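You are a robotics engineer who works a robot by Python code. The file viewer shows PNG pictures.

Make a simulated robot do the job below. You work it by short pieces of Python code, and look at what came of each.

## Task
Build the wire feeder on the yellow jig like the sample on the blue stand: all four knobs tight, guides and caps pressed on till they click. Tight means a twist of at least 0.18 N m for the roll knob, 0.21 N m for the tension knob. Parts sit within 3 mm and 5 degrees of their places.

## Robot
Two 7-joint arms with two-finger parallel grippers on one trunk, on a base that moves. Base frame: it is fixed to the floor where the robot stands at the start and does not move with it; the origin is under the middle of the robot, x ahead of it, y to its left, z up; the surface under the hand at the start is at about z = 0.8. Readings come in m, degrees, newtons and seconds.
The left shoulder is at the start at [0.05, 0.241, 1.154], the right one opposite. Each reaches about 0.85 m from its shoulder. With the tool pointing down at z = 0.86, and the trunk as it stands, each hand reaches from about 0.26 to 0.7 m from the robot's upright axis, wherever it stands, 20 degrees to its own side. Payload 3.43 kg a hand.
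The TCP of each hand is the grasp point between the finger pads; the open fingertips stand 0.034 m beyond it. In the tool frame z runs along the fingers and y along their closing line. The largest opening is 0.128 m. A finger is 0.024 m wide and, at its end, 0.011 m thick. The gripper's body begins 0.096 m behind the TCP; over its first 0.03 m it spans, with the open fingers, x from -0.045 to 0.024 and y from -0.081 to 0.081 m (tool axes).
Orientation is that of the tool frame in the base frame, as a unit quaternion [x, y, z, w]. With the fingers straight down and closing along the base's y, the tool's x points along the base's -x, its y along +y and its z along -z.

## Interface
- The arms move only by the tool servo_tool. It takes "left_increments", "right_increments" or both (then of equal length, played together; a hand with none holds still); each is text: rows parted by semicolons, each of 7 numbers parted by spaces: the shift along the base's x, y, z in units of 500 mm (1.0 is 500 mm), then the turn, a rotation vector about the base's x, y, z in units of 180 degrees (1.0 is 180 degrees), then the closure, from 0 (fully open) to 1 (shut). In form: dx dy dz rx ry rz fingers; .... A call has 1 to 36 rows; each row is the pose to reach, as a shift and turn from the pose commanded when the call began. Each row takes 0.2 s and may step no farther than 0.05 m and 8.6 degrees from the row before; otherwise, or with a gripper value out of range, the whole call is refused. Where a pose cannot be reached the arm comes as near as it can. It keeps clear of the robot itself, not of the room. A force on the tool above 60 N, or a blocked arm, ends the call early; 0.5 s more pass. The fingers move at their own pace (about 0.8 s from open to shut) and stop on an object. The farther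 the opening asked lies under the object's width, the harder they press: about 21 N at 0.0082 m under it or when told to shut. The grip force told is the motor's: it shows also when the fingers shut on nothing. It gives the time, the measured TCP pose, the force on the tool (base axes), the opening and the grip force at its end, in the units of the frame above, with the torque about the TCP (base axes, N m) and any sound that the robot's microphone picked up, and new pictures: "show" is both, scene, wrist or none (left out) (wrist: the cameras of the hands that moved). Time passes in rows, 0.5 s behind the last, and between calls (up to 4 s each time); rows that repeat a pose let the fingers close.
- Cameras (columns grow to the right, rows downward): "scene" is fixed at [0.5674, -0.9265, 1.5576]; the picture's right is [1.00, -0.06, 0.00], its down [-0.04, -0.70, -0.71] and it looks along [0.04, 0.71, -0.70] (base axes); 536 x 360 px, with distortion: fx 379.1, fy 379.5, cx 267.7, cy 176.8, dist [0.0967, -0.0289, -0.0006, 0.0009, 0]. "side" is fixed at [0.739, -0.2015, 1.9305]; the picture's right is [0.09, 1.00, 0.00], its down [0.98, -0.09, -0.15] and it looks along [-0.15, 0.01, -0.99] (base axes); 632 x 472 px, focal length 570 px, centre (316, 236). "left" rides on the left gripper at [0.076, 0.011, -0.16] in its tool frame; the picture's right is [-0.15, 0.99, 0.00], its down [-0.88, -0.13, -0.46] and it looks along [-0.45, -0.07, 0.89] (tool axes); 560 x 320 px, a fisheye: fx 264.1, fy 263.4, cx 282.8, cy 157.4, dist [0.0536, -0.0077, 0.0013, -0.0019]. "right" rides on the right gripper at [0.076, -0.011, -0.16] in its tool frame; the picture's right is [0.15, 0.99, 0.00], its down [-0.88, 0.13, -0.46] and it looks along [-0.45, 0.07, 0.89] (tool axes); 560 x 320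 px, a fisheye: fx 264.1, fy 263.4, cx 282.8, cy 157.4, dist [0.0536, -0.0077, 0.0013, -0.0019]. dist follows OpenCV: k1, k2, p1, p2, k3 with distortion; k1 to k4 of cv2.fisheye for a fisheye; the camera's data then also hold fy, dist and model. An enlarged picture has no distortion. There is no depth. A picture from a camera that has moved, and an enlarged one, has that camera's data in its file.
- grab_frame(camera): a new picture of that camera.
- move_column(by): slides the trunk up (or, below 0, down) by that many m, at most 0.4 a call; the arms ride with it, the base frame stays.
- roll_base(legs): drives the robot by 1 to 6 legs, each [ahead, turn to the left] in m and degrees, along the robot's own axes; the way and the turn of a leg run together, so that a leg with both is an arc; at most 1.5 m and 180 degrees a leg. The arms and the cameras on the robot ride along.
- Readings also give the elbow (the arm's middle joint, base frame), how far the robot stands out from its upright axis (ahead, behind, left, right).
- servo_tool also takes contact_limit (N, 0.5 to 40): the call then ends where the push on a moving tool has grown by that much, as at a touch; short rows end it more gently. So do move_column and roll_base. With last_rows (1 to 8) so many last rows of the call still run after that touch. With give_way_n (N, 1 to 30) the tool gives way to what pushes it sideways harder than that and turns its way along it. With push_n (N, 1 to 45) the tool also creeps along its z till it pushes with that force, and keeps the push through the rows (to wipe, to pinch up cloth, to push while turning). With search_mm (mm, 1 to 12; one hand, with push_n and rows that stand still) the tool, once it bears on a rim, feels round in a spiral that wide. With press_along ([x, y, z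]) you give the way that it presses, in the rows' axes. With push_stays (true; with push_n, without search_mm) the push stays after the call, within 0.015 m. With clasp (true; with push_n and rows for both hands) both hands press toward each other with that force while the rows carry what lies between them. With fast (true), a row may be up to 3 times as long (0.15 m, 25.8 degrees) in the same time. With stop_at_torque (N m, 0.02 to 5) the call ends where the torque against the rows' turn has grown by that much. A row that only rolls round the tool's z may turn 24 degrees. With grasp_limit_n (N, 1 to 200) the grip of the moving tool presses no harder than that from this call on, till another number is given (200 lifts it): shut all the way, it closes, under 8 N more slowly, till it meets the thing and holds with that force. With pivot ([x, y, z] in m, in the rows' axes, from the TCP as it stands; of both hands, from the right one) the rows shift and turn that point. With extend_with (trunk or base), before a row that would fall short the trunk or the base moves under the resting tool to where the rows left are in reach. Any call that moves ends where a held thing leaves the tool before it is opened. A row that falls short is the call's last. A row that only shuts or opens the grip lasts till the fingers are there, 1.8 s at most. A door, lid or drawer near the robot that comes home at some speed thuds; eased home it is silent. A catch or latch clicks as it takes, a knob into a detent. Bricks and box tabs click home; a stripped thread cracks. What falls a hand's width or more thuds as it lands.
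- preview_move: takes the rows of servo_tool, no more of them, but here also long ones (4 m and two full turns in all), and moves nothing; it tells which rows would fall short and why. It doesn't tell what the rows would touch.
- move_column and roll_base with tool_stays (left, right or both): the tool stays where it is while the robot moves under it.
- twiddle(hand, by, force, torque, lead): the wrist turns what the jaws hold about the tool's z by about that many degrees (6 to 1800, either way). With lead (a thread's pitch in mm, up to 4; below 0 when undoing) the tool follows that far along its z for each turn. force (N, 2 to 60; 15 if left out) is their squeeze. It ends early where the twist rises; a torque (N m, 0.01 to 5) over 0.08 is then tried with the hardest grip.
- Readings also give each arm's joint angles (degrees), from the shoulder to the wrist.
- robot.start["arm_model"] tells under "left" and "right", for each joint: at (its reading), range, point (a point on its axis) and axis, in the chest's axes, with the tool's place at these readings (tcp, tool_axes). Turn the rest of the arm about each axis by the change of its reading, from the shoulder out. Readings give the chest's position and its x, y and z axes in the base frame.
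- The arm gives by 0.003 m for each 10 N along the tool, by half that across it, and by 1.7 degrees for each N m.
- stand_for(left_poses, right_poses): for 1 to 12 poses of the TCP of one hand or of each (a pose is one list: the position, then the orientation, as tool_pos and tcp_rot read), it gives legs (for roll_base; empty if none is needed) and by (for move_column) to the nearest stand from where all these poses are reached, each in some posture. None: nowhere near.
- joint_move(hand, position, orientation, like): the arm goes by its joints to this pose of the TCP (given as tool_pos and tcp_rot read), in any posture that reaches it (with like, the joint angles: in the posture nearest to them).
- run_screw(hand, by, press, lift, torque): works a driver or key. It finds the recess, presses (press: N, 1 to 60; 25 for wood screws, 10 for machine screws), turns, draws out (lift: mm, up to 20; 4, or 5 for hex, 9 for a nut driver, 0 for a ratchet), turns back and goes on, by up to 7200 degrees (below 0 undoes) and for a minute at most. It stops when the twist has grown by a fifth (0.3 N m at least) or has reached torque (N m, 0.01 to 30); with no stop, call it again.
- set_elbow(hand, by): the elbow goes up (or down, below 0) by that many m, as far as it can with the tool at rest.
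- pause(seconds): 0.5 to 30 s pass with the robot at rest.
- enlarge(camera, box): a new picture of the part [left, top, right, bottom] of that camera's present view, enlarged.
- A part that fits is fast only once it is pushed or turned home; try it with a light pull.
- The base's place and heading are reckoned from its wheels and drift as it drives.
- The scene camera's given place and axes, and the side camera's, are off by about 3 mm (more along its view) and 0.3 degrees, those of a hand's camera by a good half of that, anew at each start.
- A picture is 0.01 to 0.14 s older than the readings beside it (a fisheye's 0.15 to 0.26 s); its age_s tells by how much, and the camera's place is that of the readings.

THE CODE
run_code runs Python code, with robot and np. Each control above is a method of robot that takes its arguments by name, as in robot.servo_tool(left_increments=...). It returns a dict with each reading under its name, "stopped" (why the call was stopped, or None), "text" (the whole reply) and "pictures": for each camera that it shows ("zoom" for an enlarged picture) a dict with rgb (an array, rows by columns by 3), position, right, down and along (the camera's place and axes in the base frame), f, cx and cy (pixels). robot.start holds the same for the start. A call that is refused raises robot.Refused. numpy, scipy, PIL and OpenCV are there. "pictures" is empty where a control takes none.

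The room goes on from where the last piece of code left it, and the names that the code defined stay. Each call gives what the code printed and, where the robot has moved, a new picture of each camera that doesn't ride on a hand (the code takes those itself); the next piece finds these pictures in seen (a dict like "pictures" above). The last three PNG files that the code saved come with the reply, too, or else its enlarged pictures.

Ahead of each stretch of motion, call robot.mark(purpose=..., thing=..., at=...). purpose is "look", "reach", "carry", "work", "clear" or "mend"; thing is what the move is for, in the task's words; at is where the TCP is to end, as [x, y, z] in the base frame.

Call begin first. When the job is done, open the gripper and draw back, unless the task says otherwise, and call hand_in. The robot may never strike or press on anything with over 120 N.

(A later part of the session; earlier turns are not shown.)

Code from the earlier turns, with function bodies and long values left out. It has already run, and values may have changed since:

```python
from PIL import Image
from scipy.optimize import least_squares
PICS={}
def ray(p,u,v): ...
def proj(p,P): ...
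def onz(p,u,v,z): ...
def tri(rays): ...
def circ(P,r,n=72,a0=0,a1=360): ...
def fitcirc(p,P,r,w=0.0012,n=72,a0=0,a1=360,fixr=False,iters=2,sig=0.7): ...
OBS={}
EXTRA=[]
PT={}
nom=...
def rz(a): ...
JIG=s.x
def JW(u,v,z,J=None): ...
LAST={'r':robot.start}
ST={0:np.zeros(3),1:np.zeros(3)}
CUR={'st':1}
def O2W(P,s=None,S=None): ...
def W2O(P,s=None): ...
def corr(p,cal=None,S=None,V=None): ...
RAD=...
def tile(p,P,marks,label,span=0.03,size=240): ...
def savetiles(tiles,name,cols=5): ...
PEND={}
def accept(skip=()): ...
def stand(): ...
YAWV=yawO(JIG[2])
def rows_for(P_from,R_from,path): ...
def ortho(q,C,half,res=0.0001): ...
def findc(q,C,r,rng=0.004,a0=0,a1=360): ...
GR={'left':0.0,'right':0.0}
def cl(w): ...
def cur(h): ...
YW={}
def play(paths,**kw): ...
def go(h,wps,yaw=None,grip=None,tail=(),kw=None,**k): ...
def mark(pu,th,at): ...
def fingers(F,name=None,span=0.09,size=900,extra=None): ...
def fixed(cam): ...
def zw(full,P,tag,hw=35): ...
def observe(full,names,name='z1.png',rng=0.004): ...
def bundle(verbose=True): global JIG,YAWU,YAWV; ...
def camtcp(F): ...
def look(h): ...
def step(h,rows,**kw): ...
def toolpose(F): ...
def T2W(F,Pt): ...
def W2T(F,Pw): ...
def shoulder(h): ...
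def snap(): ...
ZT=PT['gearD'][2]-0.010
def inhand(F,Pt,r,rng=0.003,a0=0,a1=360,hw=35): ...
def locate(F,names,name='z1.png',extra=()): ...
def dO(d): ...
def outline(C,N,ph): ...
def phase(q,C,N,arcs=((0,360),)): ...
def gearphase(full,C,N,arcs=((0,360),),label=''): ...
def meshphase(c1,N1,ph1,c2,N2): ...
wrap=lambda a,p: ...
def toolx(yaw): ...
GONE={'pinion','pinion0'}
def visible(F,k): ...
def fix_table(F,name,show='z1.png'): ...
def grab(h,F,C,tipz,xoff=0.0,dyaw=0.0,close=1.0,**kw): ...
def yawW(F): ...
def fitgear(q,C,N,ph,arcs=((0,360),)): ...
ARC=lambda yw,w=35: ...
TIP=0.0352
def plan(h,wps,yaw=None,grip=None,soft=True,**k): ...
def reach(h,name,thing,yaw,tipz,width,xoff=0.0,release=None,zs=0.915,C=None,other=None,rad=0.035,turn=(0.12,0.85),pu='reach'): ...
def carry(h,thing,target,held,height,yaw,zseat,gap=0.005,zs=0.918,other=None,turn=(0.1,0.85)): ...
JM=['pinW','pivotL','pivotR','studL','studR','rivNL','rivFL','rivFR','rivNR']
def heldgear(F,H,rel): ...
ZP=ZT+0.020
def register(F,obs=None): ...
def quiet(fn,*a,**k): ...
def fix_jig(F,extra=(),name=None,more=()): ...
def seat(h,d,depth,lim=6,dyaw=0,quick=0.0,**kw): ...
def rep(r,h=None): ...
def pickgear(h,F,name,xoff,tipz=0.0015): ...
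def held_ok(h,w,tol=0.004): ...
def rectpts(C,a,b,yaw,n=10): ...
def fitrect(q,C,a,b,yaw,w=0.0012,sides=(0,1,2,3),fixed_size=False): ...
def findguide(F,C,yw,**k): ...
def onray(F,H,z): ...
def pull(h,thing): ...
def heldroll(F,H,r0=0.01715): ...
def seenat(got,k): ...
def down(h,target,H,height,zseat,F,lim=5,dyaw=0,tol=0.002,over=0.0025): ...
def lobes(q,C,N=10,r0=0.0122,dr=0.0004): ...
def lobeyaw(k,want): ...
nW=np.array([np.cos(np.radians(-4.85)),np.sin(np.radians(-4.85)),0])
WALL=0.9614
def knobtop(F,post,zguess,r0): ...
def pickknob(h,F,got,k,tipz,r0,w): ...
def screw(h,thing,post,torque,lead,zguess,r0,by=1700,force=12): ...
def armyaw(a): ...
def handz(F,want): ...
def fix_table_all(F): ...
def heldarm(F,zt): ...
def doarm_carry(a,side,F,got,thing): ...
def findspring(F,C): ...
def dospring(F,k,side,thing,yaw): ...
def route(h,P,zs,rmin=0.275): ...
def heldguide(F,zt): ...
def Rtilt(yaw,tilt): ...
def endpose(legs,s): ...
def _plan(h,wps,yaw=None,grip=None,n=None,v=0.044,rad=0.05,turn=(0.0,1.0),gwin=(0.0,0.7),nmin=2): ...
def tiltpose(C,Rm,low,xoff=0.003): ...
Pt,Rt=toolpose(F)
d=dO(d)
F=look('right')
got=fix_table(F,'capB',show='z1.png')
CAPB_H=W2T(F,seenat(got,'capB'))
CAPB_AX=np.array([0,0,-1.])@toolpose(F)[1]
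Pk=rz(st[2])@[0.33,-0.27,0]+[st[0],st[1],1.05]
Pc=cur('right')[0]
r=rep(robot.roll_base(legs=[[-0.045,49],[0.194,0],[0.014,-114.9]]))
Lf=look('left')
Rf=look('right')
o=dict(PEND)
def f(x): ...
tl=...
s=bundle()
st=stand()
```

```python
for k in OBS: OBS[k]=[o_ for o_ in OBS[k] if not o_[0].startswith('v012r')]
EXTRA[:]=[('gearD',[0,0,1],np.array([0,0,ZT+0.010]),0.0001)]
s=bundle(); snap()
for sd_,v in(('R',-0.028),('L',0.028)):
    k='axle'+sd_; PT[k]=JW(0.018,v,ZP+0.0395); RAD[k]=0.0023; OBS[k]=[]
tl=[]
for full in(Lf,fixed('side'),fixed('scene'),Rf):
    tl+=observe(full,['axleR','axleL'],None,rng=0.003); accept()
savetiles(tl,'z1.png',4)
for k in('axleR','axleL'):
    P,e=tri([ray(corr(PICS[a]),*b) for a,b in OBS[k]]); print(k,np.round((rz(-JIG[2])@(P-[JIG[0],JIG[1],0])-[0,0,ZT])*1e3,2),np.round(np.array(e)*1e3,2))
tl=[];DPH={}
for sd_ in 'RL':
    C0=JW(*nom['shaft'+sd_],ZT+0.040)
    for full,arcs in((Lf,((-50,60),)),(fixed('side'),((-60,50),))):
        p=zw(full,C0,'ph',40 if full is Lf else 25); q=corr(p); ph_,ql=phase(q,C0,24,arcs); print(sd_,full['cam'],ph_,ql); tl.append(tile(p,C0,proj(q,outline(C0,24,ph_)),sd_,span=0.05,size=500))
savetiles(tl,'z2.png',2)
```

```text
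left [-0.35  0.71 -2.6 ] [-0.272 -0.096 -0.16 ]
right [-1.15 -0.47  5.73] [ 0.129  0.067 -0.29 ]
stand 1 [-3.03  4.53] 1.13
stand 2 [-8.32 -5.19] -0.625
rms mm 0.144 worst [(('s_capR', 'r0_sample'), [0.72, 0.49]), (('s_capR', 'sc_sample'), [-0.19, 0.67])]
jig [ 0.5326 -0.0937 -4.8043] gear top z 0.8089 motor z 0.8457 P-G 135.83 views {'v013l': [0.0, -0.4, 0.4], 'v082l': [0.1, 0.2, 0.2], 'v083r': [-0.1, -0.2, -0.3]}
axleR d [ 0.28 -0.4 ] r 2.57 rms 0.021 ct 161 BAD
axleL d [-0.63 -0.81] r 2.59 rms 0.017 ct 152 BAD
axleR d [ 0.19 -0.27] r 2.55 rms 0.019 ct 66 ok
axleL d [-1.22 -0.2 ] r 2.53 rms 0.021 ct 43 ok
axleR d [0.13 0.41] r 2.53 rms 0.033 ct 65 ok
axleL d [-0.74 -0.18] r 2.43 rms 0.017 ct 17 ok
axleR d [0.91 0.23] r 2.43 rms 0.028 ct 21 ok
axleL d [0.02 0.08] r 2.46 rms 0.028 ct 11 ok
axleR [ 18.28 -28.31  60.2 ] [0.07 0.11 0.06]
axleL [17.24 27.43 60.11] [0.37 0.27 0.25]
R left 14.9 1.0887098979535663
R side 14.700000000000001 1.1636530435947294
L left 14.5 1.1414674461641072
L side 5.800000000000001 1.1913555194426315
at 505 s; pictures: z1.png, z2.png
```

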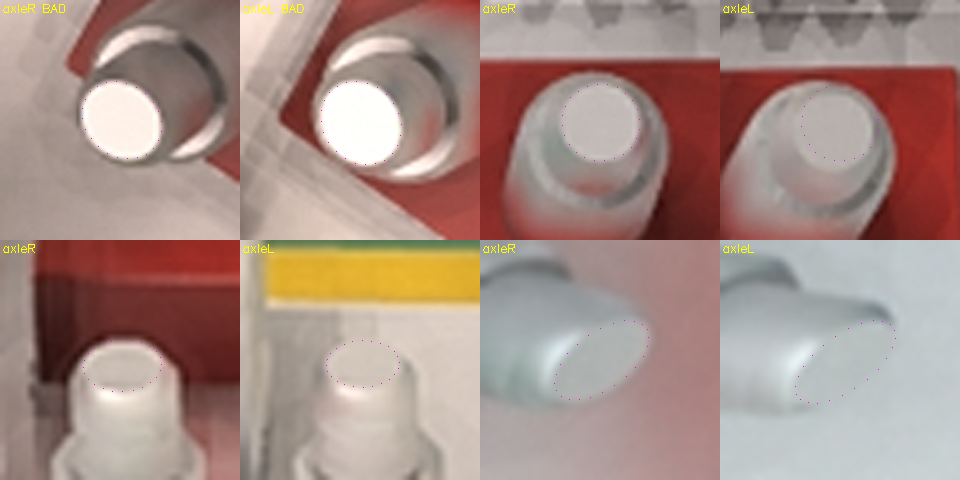

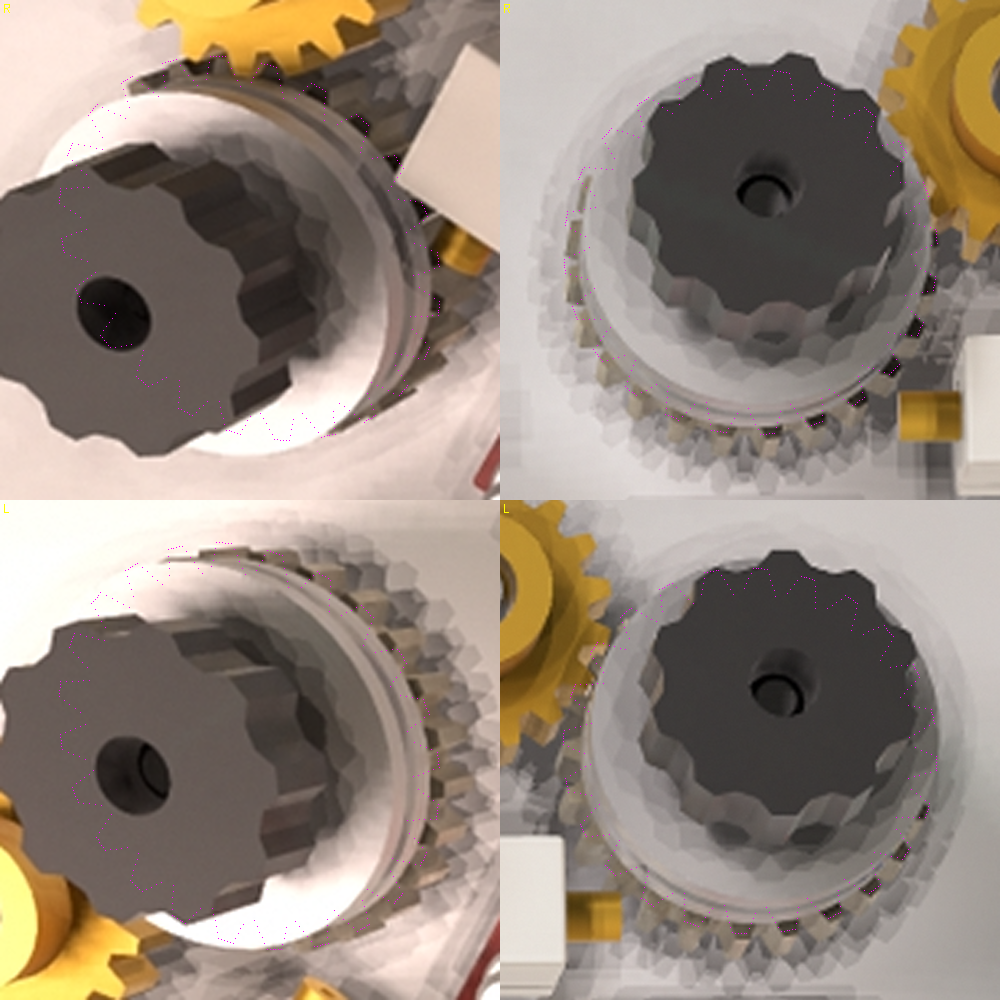

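```python
RAD['axleR']=RAD['axleL']=0.00255; tl=[]
for k in('axleR','axleL'): OBS[k]=[]; PT[k][2]=ZT+0.06015
for full in(Lf,fixed('side')):
    quiet(observe,full,['axleR','axleL'],None,rng=0.003); accept()
for k in('axleR','axleL'):
    P,e=tri([ray(corr(PICS[a]),*b) for a,b in OBS[k]]); print(k,np.round((rz(-JIG[2])@(P-[JIG[0],JIG[1],0])-[0,0,ZT])*1e3,2),np.round(np.array(e)*1e3,2))
    PT[k]=np.mean([onz(corr(PICS[a]),*b,ZT+0.06015) for a,b in OBS[k]],0); print('   ',np.round((rz(-JIG[2])@(PT[k]-[JIG[0],JIG[1],0]))*1e3,2))
for sd_,ph_ in(('R',14.7),('L',5.8)):
    C0=JW(*nom['shaft'+sd_],ZT+0.040); M=C0+rz(JIG[2])@[0.016,0,0]
    for full in(fixed('side'),Lf):
        p=zw(full,M,'ph',22); q=corr(p); im,n=ortho(q,M,0.014,0.00005); im=np.clip((im.astype(float)-40)*1.5,0,255).astype(np.uint8)
        for P in outline(C0,24,ph_):
            i,j=int(round((P[0]-M[0])/0.00005))+n,int(round((P[1]-M[1])/0.00005))+n
            if 1<=i<2*n and 1<=j<2*n: im[i-1:i+1,j-1:j+1]=(255,0,255)
        tl.append(im[:560,:560].copy())
savetiles(tl,'z1.png',2)
```

```text
axleR [ 18.32 -28.3   59.81] [0.01 0.01]
    [ 18.38 -28.23 859.  ]
axleL [17.45 27.2  59.8 ] [0.01 0.01]
    [ 17.51  27.23 859.  ]
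at 505 s; pictures: z1.png
```

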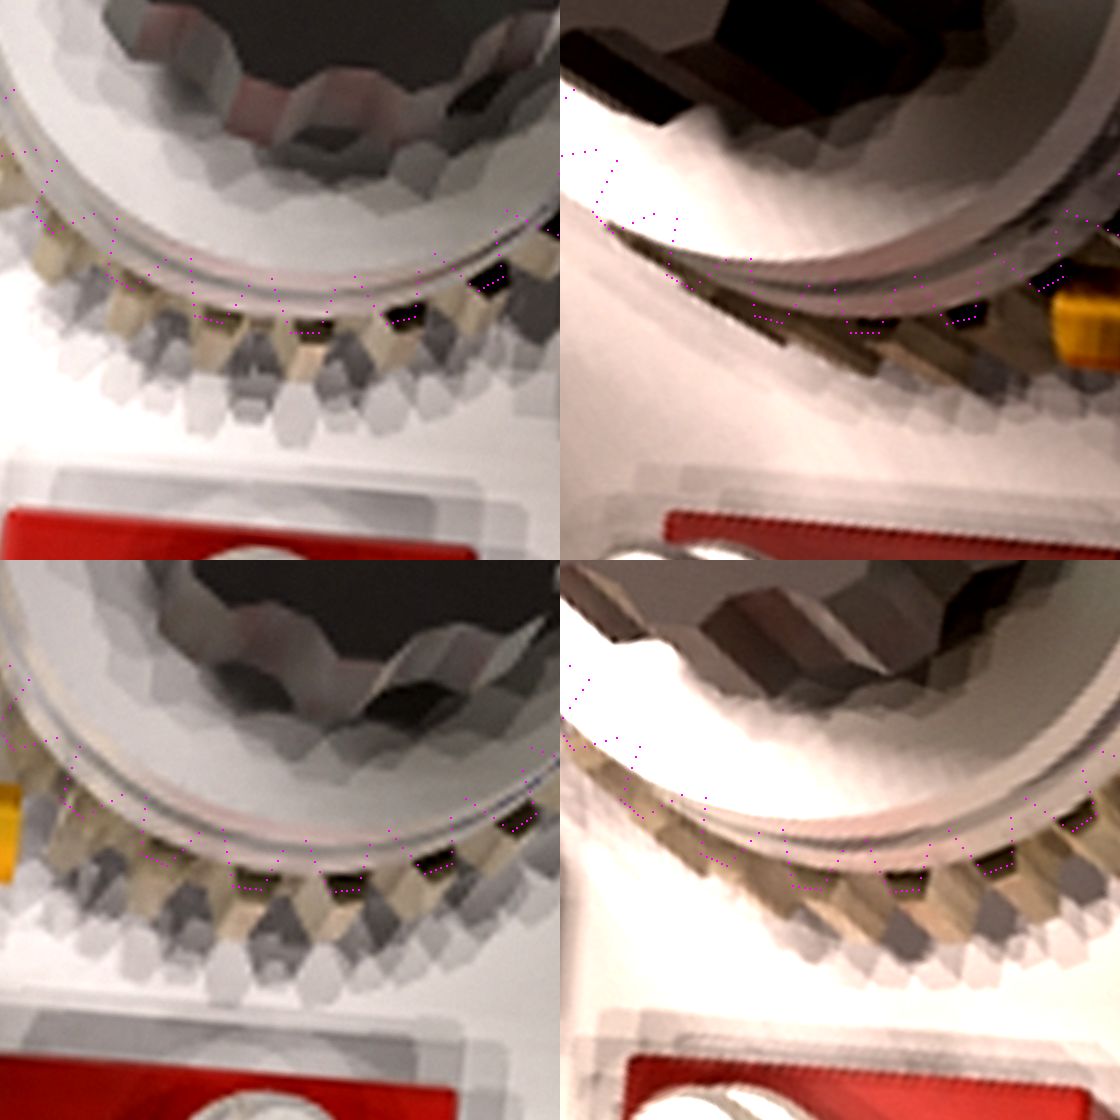

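```python
DPH={'R':0.6,'L':6.1}
SGN=(np.array([0.6555,0.069]),np.array([0.6725,0.2615]),0.959)
def handpts(op):
    pts=[]
    for sy in(-1,1):
        for x in(-0.012,0.012):
            for z in np.linspace(-0.096,0.035,8): pts+=[[x,sy*op/2,z],[x,sy*(op/2+(0.012 if z>0 else 0.022)),z]]
    for y in np.linspace(-0.081,0.081,7):
        for z in(-0.096,-0.13,-0.16): pts+=[[0.024,y,z],[-0.024,y,z]]
    for y in(-0.025,0.025):
        for z in(-0.096,-0.13,-0.16): pts.append([-0.045,y,z])
        for x in np.linspace(0.04,0.115,5): pts.append([x,y,-0.152])
    return np.array(pts)
def gaps(path):
    a,b,zt=SGN; gs=[];gw=[]
    for i in range(len(path)):
        for f in(0.5,1.0):
            P=path[max(i-1,0)][0]*(1-f)+path[i][0]*f; X=O2W(P+handpts(0.128*(1-path[max(i-3,0)][2]))@path[i][1].T)
            t=np.clip((X[:,:2]-a)@(b-a)/((b-a)@(b-a)),0,1); dh=np.linalg.norm(X[:,:2]-a-np.outer(t,b-a),axis=1)
            gs.append(np.hypot(dh,np.maximum(X[:,2]-zt,0)).min()); gw.append(WALL-(X@nW).max())
    return round(min(gs),4),round(min(gw),4)
def checked(h,path,need=(0.018,0.008),other=None):
    g=gaps(path); pv=robot.preview_move(**{h+'_increments':rows_for(*cur(h),path)})['text']; print(len(path),'rows;',pv,'; gaps to sign, wall',g)
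    assert g[0]>need[0] and g[1]>need[1] and pv.startswith('every row')
    r=play({h:path,**(other or {})}); print('elbow',r[h+'_elbow']); return r
YW['left']=-30
needL=meshphase(PT['shaftL'],24,DPH['L'],PT['axleL'],24); turn=wrap(needL-11.92,15); yawp=YAWV-turn; print(needL,turn,yawp)
P=W2O(PT['gearD'])-0.0035*toolx(yawp); P[2]=ZT+0.005+TIP
mark('reach','cream gear (left idler)',P)
r=checked('left',plan('left',[[P[0],P[1],1.01],P],yawp,cl(0.052),rad=0.04,turn=(0,0.5),gwin=(0,0.2)))
F=look('left'); got=fix_table(F,'gearD',show=None); fingers(F,'z2.png',span=0.08,size=600)
```

```text
4.299608515777209 7.379608515777209 -11.559117092219179
16 rows; every row is in reach ; gaps to sign, wall (np.float64(0.0318), np.float64(0.2003))
l t=508.3 pos [0.7342 0.1607 0.839 ] yaw -11.6 tilt [0.02 0.23] F [-0.9, 0.0, -0.6] M [-0.03, -0.02, 0.0] open 0.0521 grip 0.0 q [  88   82 -102  112   85  -78   48]
elbow [0.5664, 0.4005, 1.1415]
v084l tcp by camera [0.7345 0.1609 0.8369] minus reading [ 0.3  0.2 -2.1] yaw -11.40 tilt [0.04 0.19]
gearD d [-0.24  1.45] r 5.41 rms 0.007 ct 169 ok
rivFL d [0.73 2.74] r 4.88 rms 0.014 ct 154 ok
view offset [-0.28 -1.04  1.58] [-0.03  0.   -0.08] res {'gearD': 0.01, 'rivFL': 0.01}
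at 508 s; pictures: scene, side, z2.png
```

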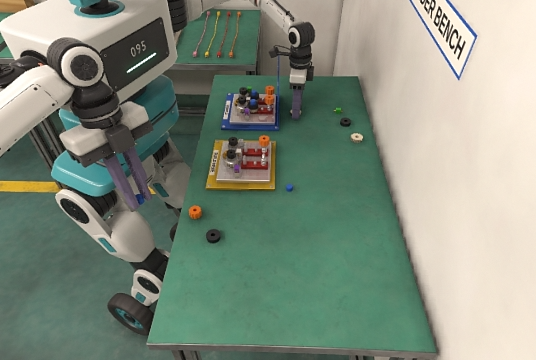

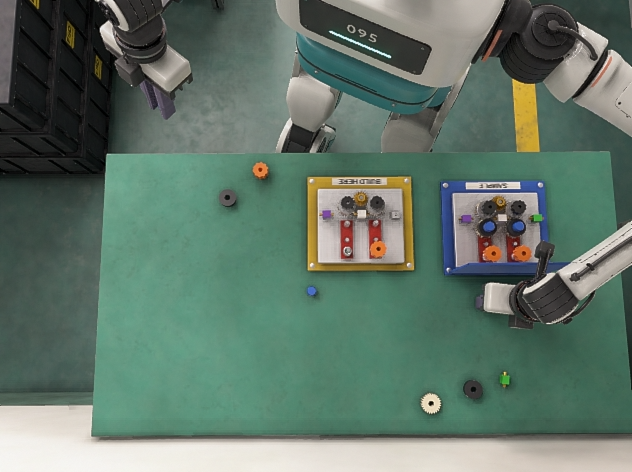

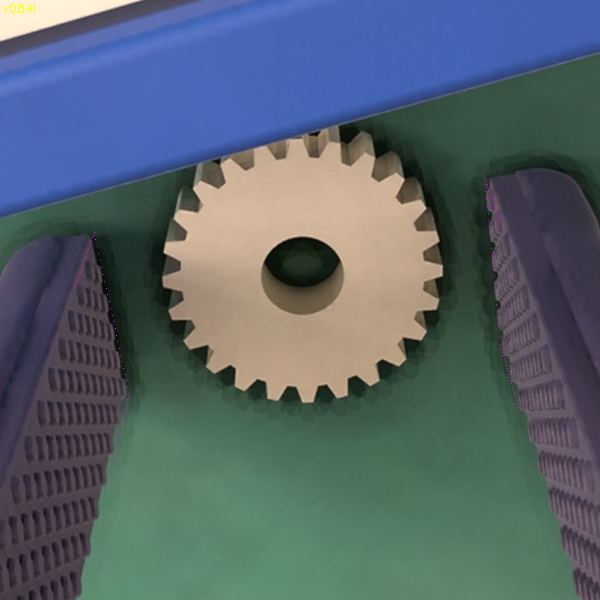

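```python
def toJ(P): return rz(-JIG[2])@(np.array(P)-[JIG[0],JIG[1],0])
tl=[]; ROLLU={}
for sd_ in 'RL':
    C0=JW(*nom['shaft'+sd_],ZT+0.0518)
    for key in [k for k in PICS if k.startswith('v082l_ph')][:0]: pass
    p=zw(fixed('side'),C0,'roll',25); q=corr(p)
    for z in(0.0518,):
        C,r_,rms,pts=fitcirc(q,C0,0.01715,w=0.0007,a0=-130,a1=120,fixr=True,iters=3); print(sd_,'roll centre',np.round(toJ(C)*1e3,2),rms,'axle',np.round(toJ(PT['axle'+sd_])*1e3,2),'gap to teeth %.2f'%((np.linalg.norm((C-PT['axle'+sd_])[:2])-0.01715-0.0186)*1e3))
        ROLLU[sd_]=C
    tl.append(tile(p,C,np.vstack([proj(q,circ(C,0.01715,90)),proj(q,circ([PT['axle'+sd_][0],PT['axle'+sd_][1],C[2]],0.0186,90))]),sd_,span=0.06,size=600))
savetiles(tl,'z1.png')
```

```text
R roll centre [-17.22 -27.86 850.65] 0.027040988792982265 axle [ 18.38 -28.23 859.  ] gap to teeth -0.15
L roll centre [-17.63  28.28 850.65] 0.016006010895955824 axle [ 17.51  27.23 859.  ] gap to teeth -0.59
at 508 s; pictures: z1.png
```

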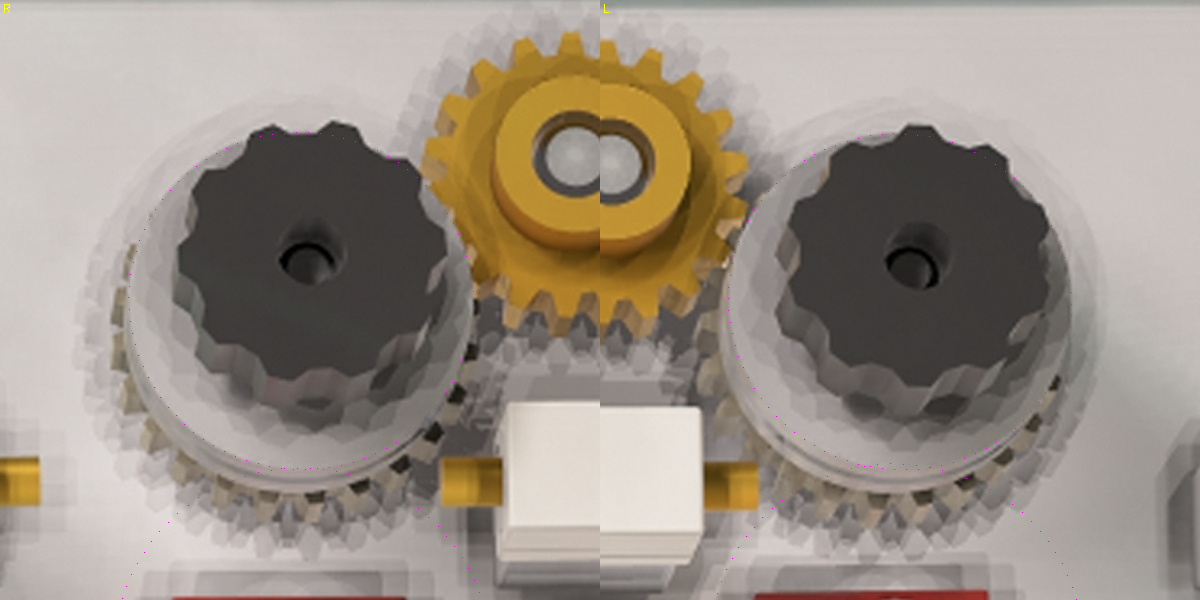

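```python
def heldgear(F,H,rel):
    p=zw(F,T2W(F,H),'ph',45); q=corr(p); yw=yawW(F); C,_,_=findc(q,T2W(F,H),0.0054,0.003)
    ph,_=phase(q,C,24,ARC(yw)); C,ph,b=fitgear(q,C,24,ph,ARC(yw)); H=W2T(F,C)
    print('gear in hand',np.round(H*1e3,2),'rel phase %.2f (was %.2f)'%((ph-yw)%15,rel%15)); return H,ph-yw,tile(p,C,proj(q,outline(C,24,ph)),'held',span=0.044,size=480)
HELD,rel=pickgear('left',F,'gearD',0.0035); held_ok('left',0.033)
HELD=np.array([0.0035,0,0.0262]) if abs(HELD[2]-0.0262)>0.002 else HELD
def hoverpose(target,held,height,yaw,gap=0.005):
    P=W2O(target)-held[0]*toolx(yaw); P[2]=target[2]+gap+held[2]+height; return P
yawq=YAWV+wrap(needL-rel-JIG[2],15); P=hoverpose(PT['axleL'],HELD,0.010,yawq); A=cur('left')[0]; zs=0.93
mark('carry','cream gear (left idler)',[P[0],P[1],ZP+0.020+HELD[2]])
r=checked('left',plan('left',[[A[0],A[1],zs],[0.725,-0.02,zs],[P[0],P[1],zs],P],yawq,rad=0.045)); held_ok('left',0.033)
F=look('left'); fix_jig(F,more=('axleR',),name='z1.png'); HELD,rel,t=heldgear(F,HELD,rel)
dyaw=wrap(needL-rel-yawW(F),15); print('to go',(PT['axleL']-T2W(F,HELD+[0,0,0.010]))*1e3,'turn',dyaw); fingers(F,'z2.png',span=0.1,size=700)
```

```text
size-based height error -0.24 mm phase 11.91204633910809
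last step [ 0.29  0.79 -3.13]
l t=509.4 pos [0.7337 0.1608 0.8352] yaw -11.6 tilt [-0.09  0.24] F [-0.5, 0.5, 0.3] M [0.02, -0.02, 0.01] open 0.0332 grip 21.3 q [  88   82 -102  112   84  -77   48]
v085l tcp by camera [0.7339 0.1607 0.8341] minus reading [ 0.2 -0.1 -1.1] yaw -11.37 tilt [-0.01  0.11]
gear in hand [ 2.89  0.01 25.62] rel phase 9.01 (was 8.90)
17 rows; every row is in reach ; gaps to sign, wall (np.float64(0.0314), np.float64(0.1987))
l t=512.9 pos [ 0.5631 -0.0645  0.8989] yaw -4.2 tilt [ 0.11 -0.23] F [0.1, -0.2, 0.3] M [0.0, -0.03, 0.03] open 0.0332 grip 21.0 q [  99   42 -100  128   92  -82  111]
elbow [0.6702, 0.2167, 1.1724]
v086l tcp by camera [ 0.564  -0.0624  0.899 ] minus reading [0.9 2.1 0.1] yaw -4.08 tilt [ 0.07 -0.27]
view offset [-0.65 -0.79  1.12] [-0.01  0.01 -0.17] res {'rivNR': 0.02, 'axleR': 0.02}
gear in hand [ 2.61 -0.06 26.3 ] rel phase 9.03 (was 9.01)
to go [-0.4971  0.825  -4.775 ] turn 0.1391889417551022
at 513 s; pictures: scene, side, z1.png, z2.png
```

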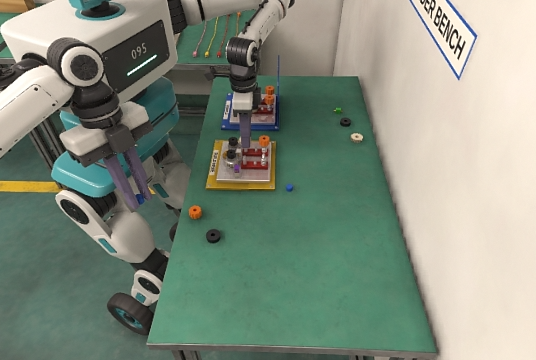

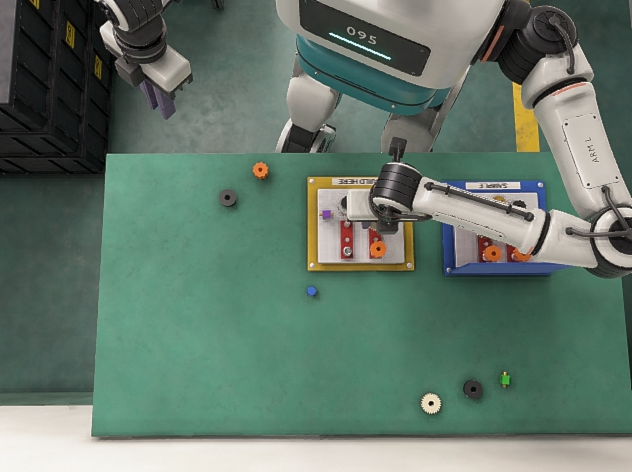

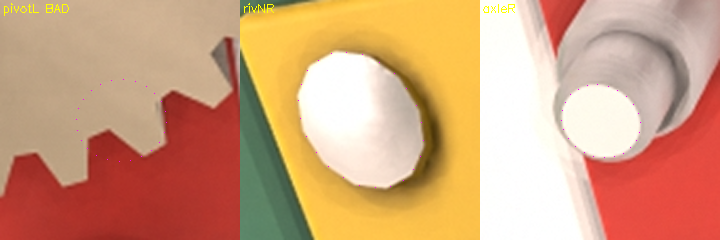

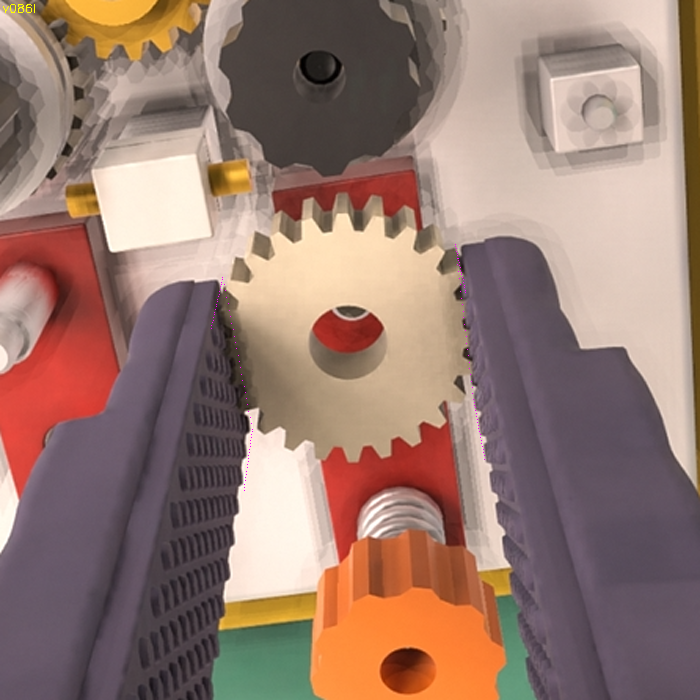

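```python
for k,post,z,r0 in(('kR','shaftR',0.0716,0.00335),('kL','shaftL',0.0716,0.00335),('oL','studL',0.0778,0.00433)):
    PT[k]=JW(*nom[post],ZT+z); RAD[k]=r0; JM.append(k); GONE.add(k)
GONE.update({'axleR','axleL'})
_visible=visible
def visible(F,k):
    if k=='oL':
        u,v=proj(corr(F),PT[k]); t=W2T(F,PT[k])
        if abs(t[1])<F['open']/2-0.008 and t[0]<-0.03 and v<222: return True
    return _visible(F,k)
fix_jig(F,more=('axleR',),name='z1.png')
U=rz(JIG[2])@[1,0,0]; tgt=PT['axleL']+0.0008*U
dyaw=wrap(needL-rel-yawW(F),15); print('to go',(tgt-T2W(F,HELD+[0,0,0.010]))*1e3,'turn',dyaw)
_fix_jig=fix_jig
def fix_jig(F,extra=(),name=None,more=None): _fix_jig(F,extra,name,MORE if more is None else more)
MORE=('axleR',)
F,ok=down('left',tgt,HELD,0.010,ZP+0.010,F,lim=6,dyaw=dyaw); fingers(F,'z2.png',span=0.08,size=700)
```

```text
view offset [-1.18 -0.94  1.3 ] [ 0.03 -0.06 -0.11] res {'rivNR': 0.02, 'kR': 0.09, 'kL': 0.06, 'oL': 0.04, 'axleR': 0.12}
to go [ 0.5397  0.6759 -5.0428] turn 0.07188716315311616
l t=515.5 pos [ 0.5631 -0.0631  0.8645] yaw -4.4 tilt [ 0.1  -0.35] F [-0.7, 0.3, 0.0] M [-0.01, 0.01, 0.05] open 0.0332 grip 20.9 q [  94   42 -103  128   86  -80  111]
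  | stopped in row 9 (left hand): the force on the tool changed by as much as was asked; the commanded pose now lies on the row's line, as far along as the tool got
sank 34.4 of 37.7 mm
v087l tcp by camera [ 0.564  -0.0639  0.8629] minus reading [ 0.9 -0.8 -1.6] yaw -4.17 tilt [ 0.12 -0.23]
view offset [-0.63  0.87  1.69] [ 0.02  0.05 -0.  ] res {'pivotL': 0.07, 'rivNR': 0.03, 'kR': 0.03, 'kL': 0.03, 'axleR': 0.2}
underside from its seat [-0.28 -0.15 -0.59]
at 516 s; pictures: scene, side, z1.png, z2.png
```

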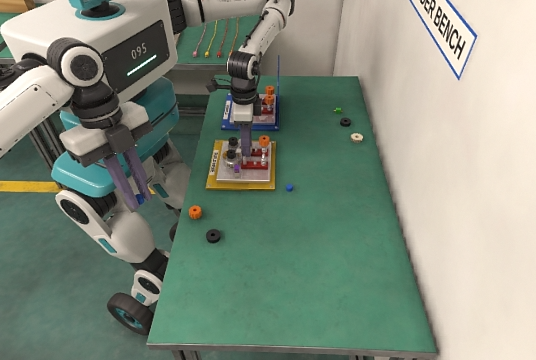

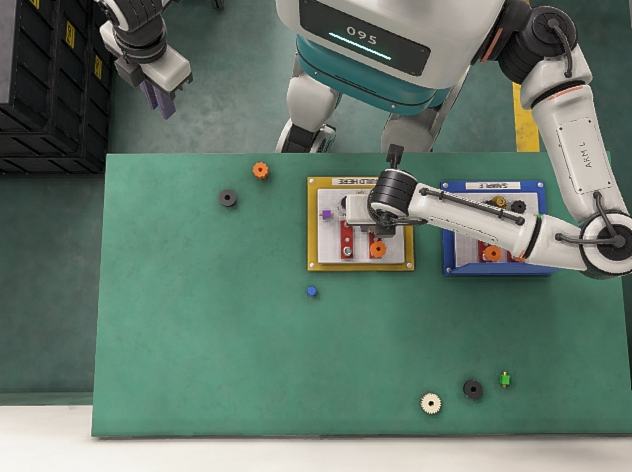

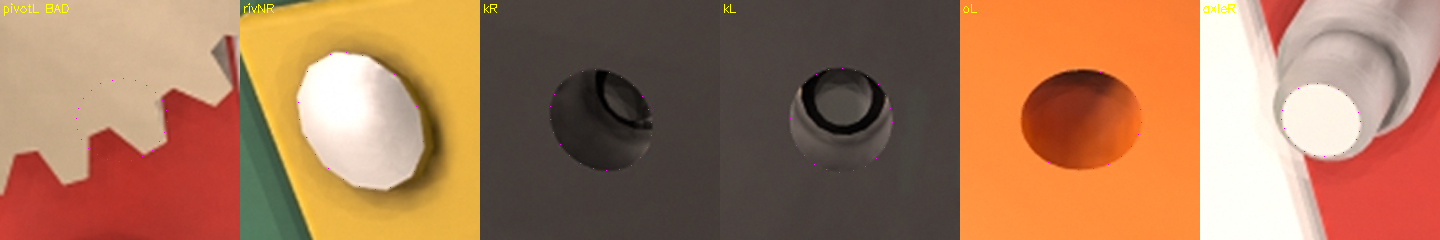

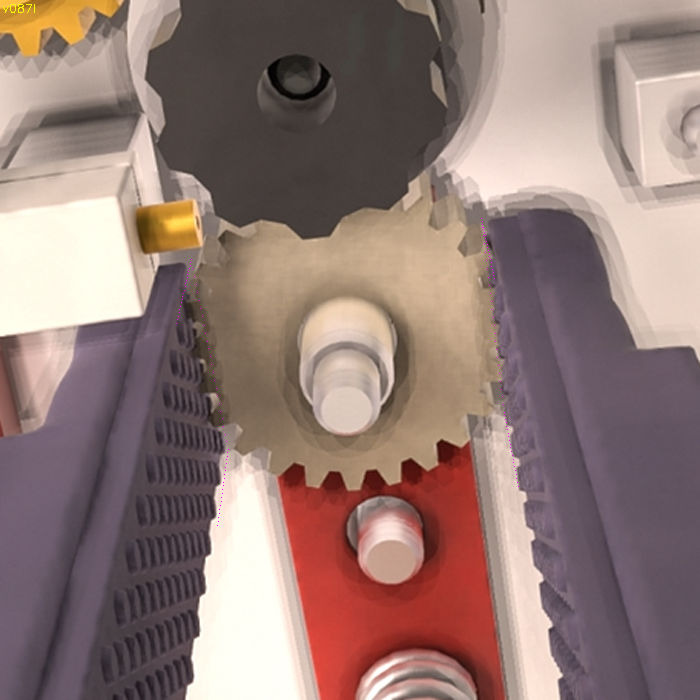

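```python
assert ok
def leave(h,release,wps,yaw,width,**k):
    Pc,Rc=cur(h); GR[h]=cl(release)
    return [(Pc,Rc,GR[h])]+plan(h,wps,yaw,cl(width),**{**dict(rad=0.03,gwin=(0.2,0.45),turn=(0.15,0.8)),**k})
needR=meshphase(PT['shaftR'],24,DPH['R'],PT['axleR'],24); turn=wrap(needR-13.15,15); yawp=YAWV-turn; print(needR,turn,yawp)
quiet(observe,fixed('side'),['gearC'],None); print('still there:',list(PEND))
P=W2O(PT['gearC'])-0.0035*toolx(yawp); P[2]=ZT+0.005+TIP
mark('clear','cream gear (left idler)',cur('left')[0]+[0,0,0.06])
path=leave('left',0.043,route('left',P,0.928),yawp,0.052)
mark('reach','cream gear (right idler)',P)
r=checked('left',path)
F=look('left'); got=fix_table(F,'gearC',show=None); fingers(F,'z2.png',span=0.08,size=500)
C0=JW(0.01,0,ZT+0.04); p=zw(fixed('side'),C0,'jig',40); Image.fromarray(tile(p,C0,[],'jig',span=0.11,size=660)).save('z3.png')
```

```text
11.562287676862894 -1.5877123231371062 -2.591796253304863
still there: ['gearC']
19 rows; every row is in reach ; gaps to sign, wall (np.float64(0.0695), np.float64(0.0135))
l t=520.0 pos [0.9153 0.0145 0.8394] yaw -2.3 tilt [-0.22  0.35] F [-0.7, -0.1, 0.0] M [-0.02, -0.01, 0.03] open 0.051 grip 0.0 q [ 87  36 -99  48  95 -81  37]
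elbow [0.6753, 0.1864, 1.1214]
v088l tcp by camera [0.9141 0.0159 0.8374] minus reading [-1.2  1.4 -2. ] yaw -2.18 tilt [-0.23  0.37]
gearC d [0.11 1.74] r 5.40 rms 0.007 ct 223 ok
brollB d [0.22 0.83] r 16.99 rms 0.013 ct 27 ok
view offset [-0.79 -1.47  2.  ] [-0.01  0.01 -0.05] res {'gearC': 0.03, 'brollB': 0.02}
at 520 s; pictures: scene, side, z2.png, z3.png
```

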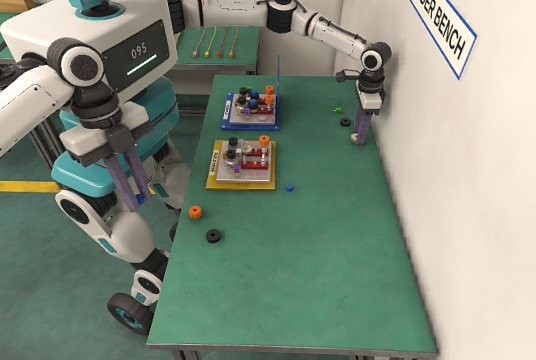

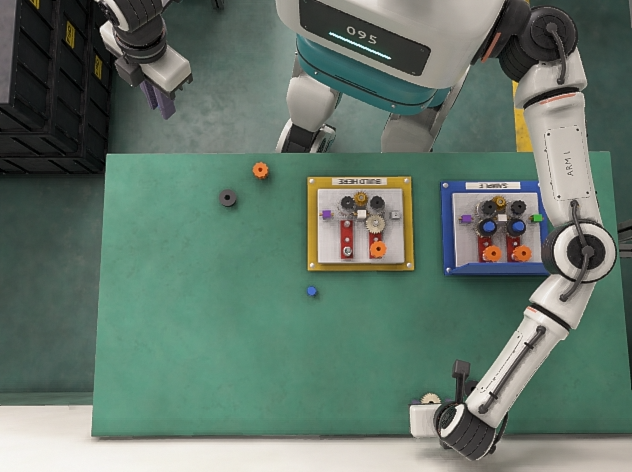

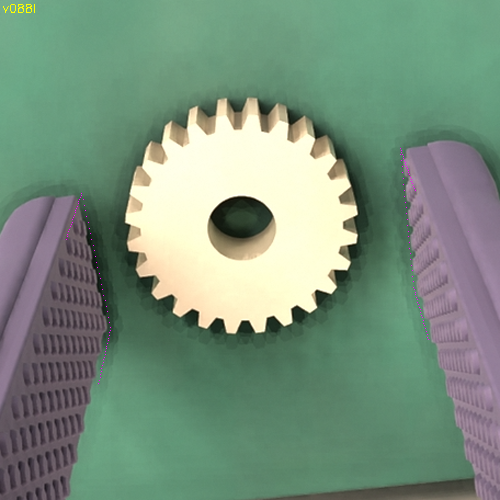

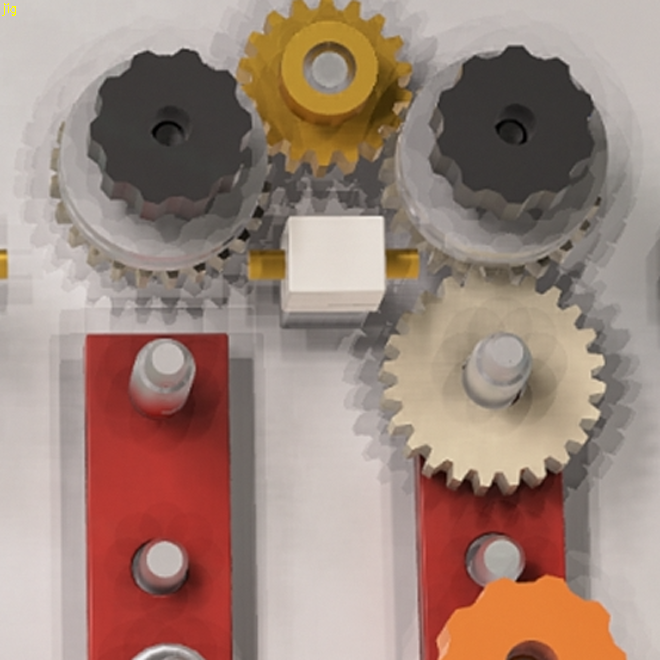

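```python
mark('reach','idler gear',cur('left')[0])
HELD,rel=pickgear('left',F,'gearC',0.0035)
print(HELD,rel, LAST['r']['left_opening'], 'needR',needR)
F=look('left'); fingers(F,'z2.png',span=0.07,size=600)
yaw=YAWV+wrap(needR-rel-JIG[2],15); print('yaw',yaw)
```

```text
size-based height error -0.57 mm phase 13.246010181248602
last step [-0.13 -0.72 -4.31]
l t=521.2 pos [0.9153 0.0136 0.8348] yaw -2.3 tilt [-0.34  0.35] F [-0.4, -0.3, -0.2] M [0.01, 0.01, -0.01] open 0.0328 grip 20.7 q [ 86  36 -99  47  95 -80  37]
v089l tcp by camera [0.9142 0.0136 0.8332] minus reading [-1.1  0.  -1.6] yaw -2.23 tilt [-0.12  0.38]
gear in hand [ 4.27  0.   25.7 ] rel phase 1.07 (was 1.10)
[0.0043 0.     0.0257] 16.073159869590942 0.0328 needR 11.562287676862894
v090l tcp by camera [0.9142 0.0136 0.8332] minus reading [-1.1  0.  -1.6] yaw -2.23 tilt [-0.12  0.38]
yaw -3.88612063365116
at 521 s; pictures: scene, side, z2.png
```

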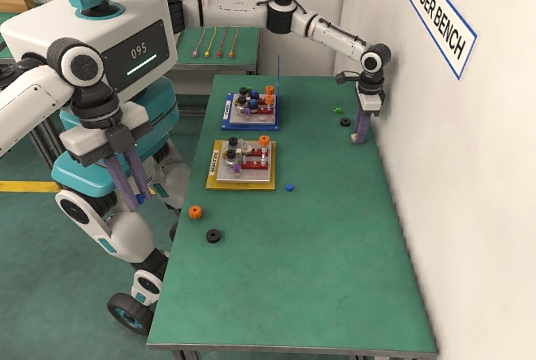

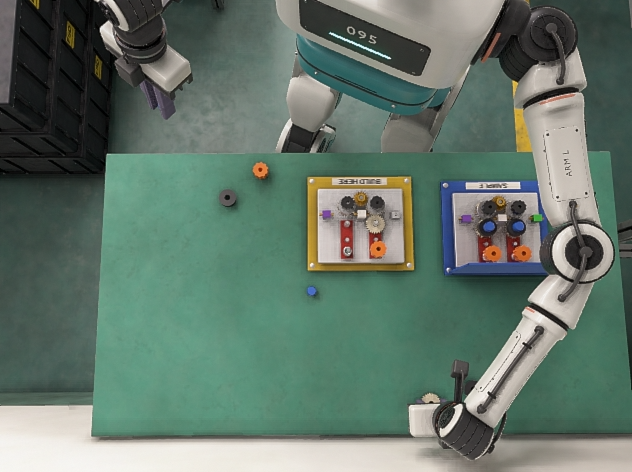

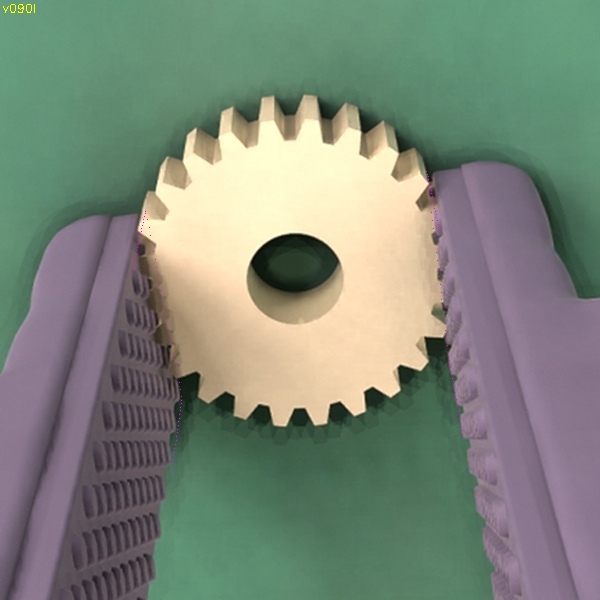

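```python
MORE=('axleL',)
P=hoverpose(PT['axleR'],HELD,0.010,yaw)
path=plan('left',route('left',P,0.93),yaw,rad=0.035,turn=(0.2,0.85))
mark('carry','idler gear',[P[0],P[1],ZP+0.010+HELD[2]+0.010])
r=checked('left',path)
F=look('left'); fix_jig(F,name='z1.png'); HELD,rel,t=heldgear(F,HELD,rel)
print('to target',np.round((PT['axleR']-T2W(F,HELD+[0,0,0.010]))*1e3,2),'dyaw',wrap(needR-rel-yawW(F),15))
fingers(F,'z2.png',span=0.09,size=700)
```

```text
18 rows; every row is in reach ; gaps to sign, wall (np.float64(0.0922), np.float64(0.01))
l t=525.1 pos [ 0.5596 -0.1179  0.9   ] yaw -3.8 tilt [ 0.34 -0.24] F [-0.5, 0.3, 0.4] M [0.0, 0.01, 0.03] open 0.0328 grip 20.3 q [ 98  31 -99 119  93 -82 113]
elbow [0.6763, 0.1566, 1.1745]
v091l tcp by camera [ 0.5597 -0.1184  0.8987] minus reading [ 0.1 -0.5 -1.3] yaw -3.62 tilt [ 0.13 -0.2 ]
view offset [-0.04  0.47  1.25] [ 0.01 -0.05 -0.07] res {'rivFL': 0.01, 'rivNR': 0.01, 'kR': 0.06, 'kL': 0.09, 'axleL': 0.16}
gear in hand [ 4.47  0.04 25.14] rel phase 1.11 (was 1.07)
to target [ 1.58 -0.28 -5.89] dyaw -0.2301385095444699
at 525 s; pictures: scene, side, z1.png, z2.png
```

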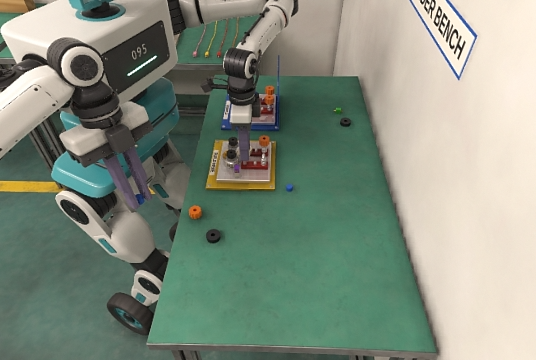

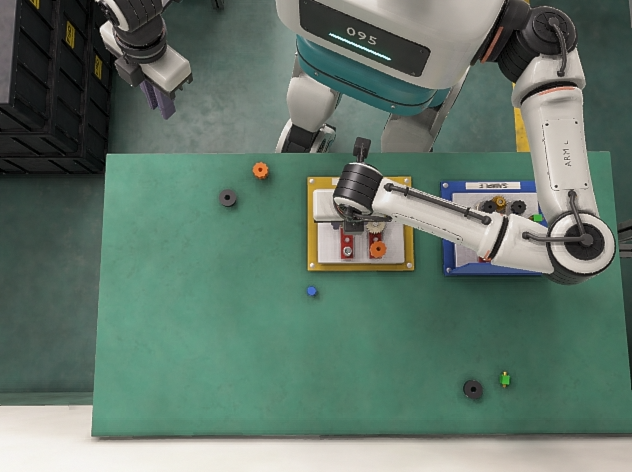

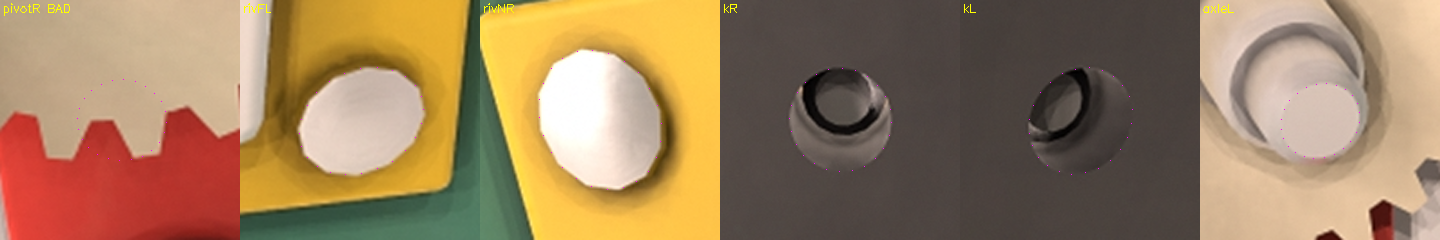

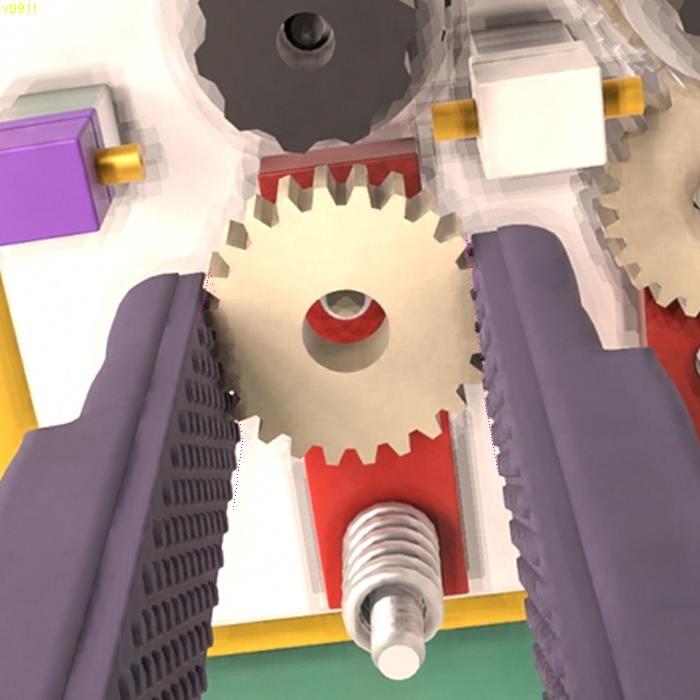

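```python
dyaw=wrap(needR-rel-yawW(F),15)
tgt=PT['axleR']+0.0006*U
F,ok=down('left',tgt,HELD,0.010,ZP+0.010,F,lim=6,dyaw=dyaw)
print(ok); fingers(F,'z2.png',span=0.08,size=700)
```

```text
l t=527.6 pos [ 0.5619 -0.1185  0.8641] yaw -4.2 tilt [ 0.11 -0.23] F [0.3, -0.2, 0.6] M [0.01, -0.04, 0.01] open 0.0328 grip 20.6 q [  94   31 -102  119   88  -80  112]
  | stopped in row 9 (left hand): the force on the tool changed by as much as was asked; the commanded pose now lies on the row's line, as far along as the tool got
sank 35.9 of 38.5 mm
v092l tcp by camera [ 0.5614 -0.1197  0.863 ] minus reading [-0.5 -1.2 -1.1] yaw -4.08 tilt [ 0.29 -0.22]
view offset [0.7  0.92 1.47] [ 0.07  0.05 -0.13] res {'pivotR': 0.16, 'rivNR': 0.02, 'kR': 0.03, 'kL': 0.07, 'axleL': 0.23}
underside from its seat [ 0.03 -0.36  0.42]
True
at 528 s; pictures: scene, side, z2.png
```

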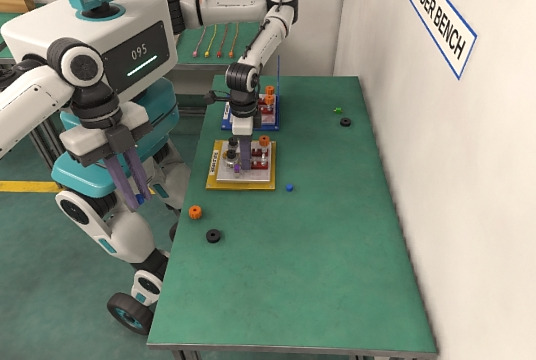

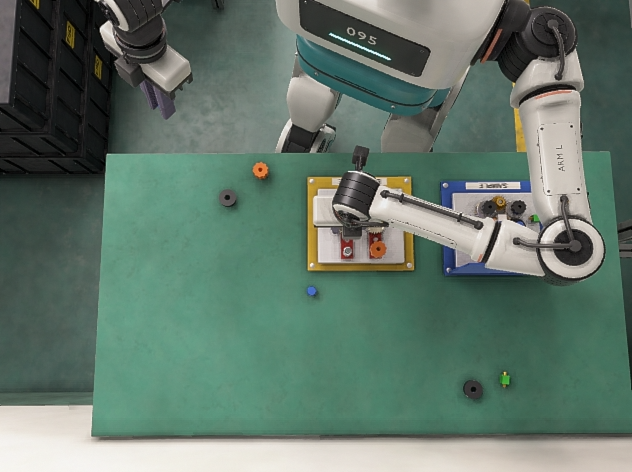

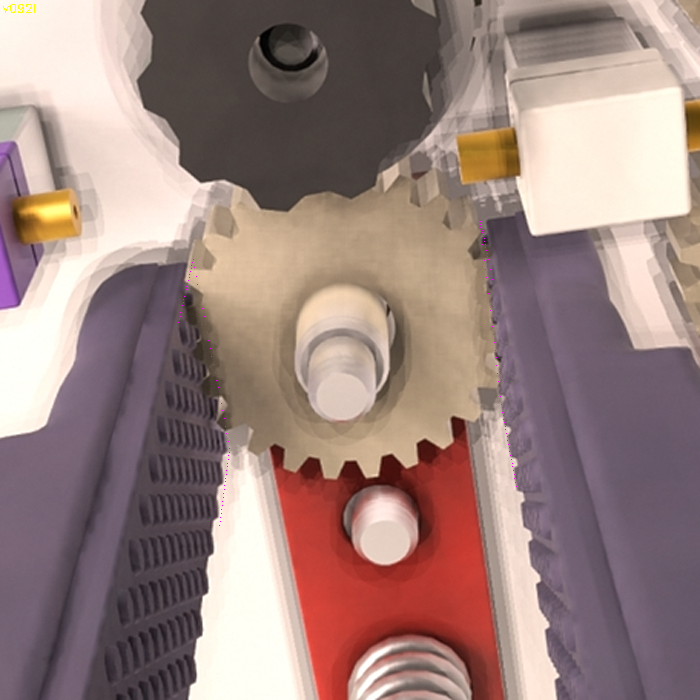

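```python
P=W2O(PT['brollB'])-0.0035*toolx(YAWV); P[2]=ZT+0.006+TIP
Wp=route('left',P,0.93)
mark('reach','pressure roll',P)
path=leave('left',0.043,Wp,YAWV,0.050,rad=0.03)
print(np.round([p[0] for p in path],4)[:8], np.round([p[2] for p in path],3))
r=checked('left',path)
F=look('left'); got=fix_table(F,'brollB'); print({k:np.round((seenat(got,k)-PT[k])*1e3,2) for k in got})
print('roll in tool',np.round(W2T(F,seenat(got,'brollB'))*1e3,2)); fingers(F,'z2.png',span=0.09,size=600)
```

```text
[[ 0.5619 -0.1185  0.8641]
 [ 0.5619 -0.1185  0.8707]
 [ 0.5619 -0.1185  0.8868]
 [ 0.5633 -0.1176  0.9122]
 [ 0.5859 -0.1029  0.93  ]
 [ 0.6216 -0.0797  0.93  ]
 [ 0.6574 -0.0566  0.93  ]
 [ 0.6931 -0.0334  0.93  ]] [0.664 0.664 0.664 0.664 0.664 0.656 0.638 0.62  0.609 0.609 0.609 0.609 0.609 0.609 0.609 0.609 0.609 0.609 0.609 0.609]
20 rows; every row is in reach ; gaps to sign, wall (np.float64(0.0661), np.float64(0.0399))
l t=532.3 pos [0.8949 0.0962 0.8414] yaw -4.1 tilt [0.23 0.11] F [-0.3, 0.6, -0.7] M [-0.02, 0.0, 0.02] open 0.0494 grip 0.1 q [ 87  53 -98  65  92 -80  37]
elbow [0.6563, 0.2725, 1.1294]
v093l tcp by camera [0.8927 0.0961 0.8404] minus reading [-2.2 -0.1 -1. ] yaw -3.96 tilt [0.17 0.09]
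brollB d [-1.32  0.27] r 17.10 rms 0.008 ct 38 ok
view offset [ 1.11 -0.21  0.36] [-0.   -0.02 -0.  ] res {'brollB': 0.01}
{'brollB': array([-0.01,  0.  ,  0.  ])}
roll in tool [ 4.28  0.55 30.2 ]
at 532 s; pictures: scene, side, z1.png, z2.png
```

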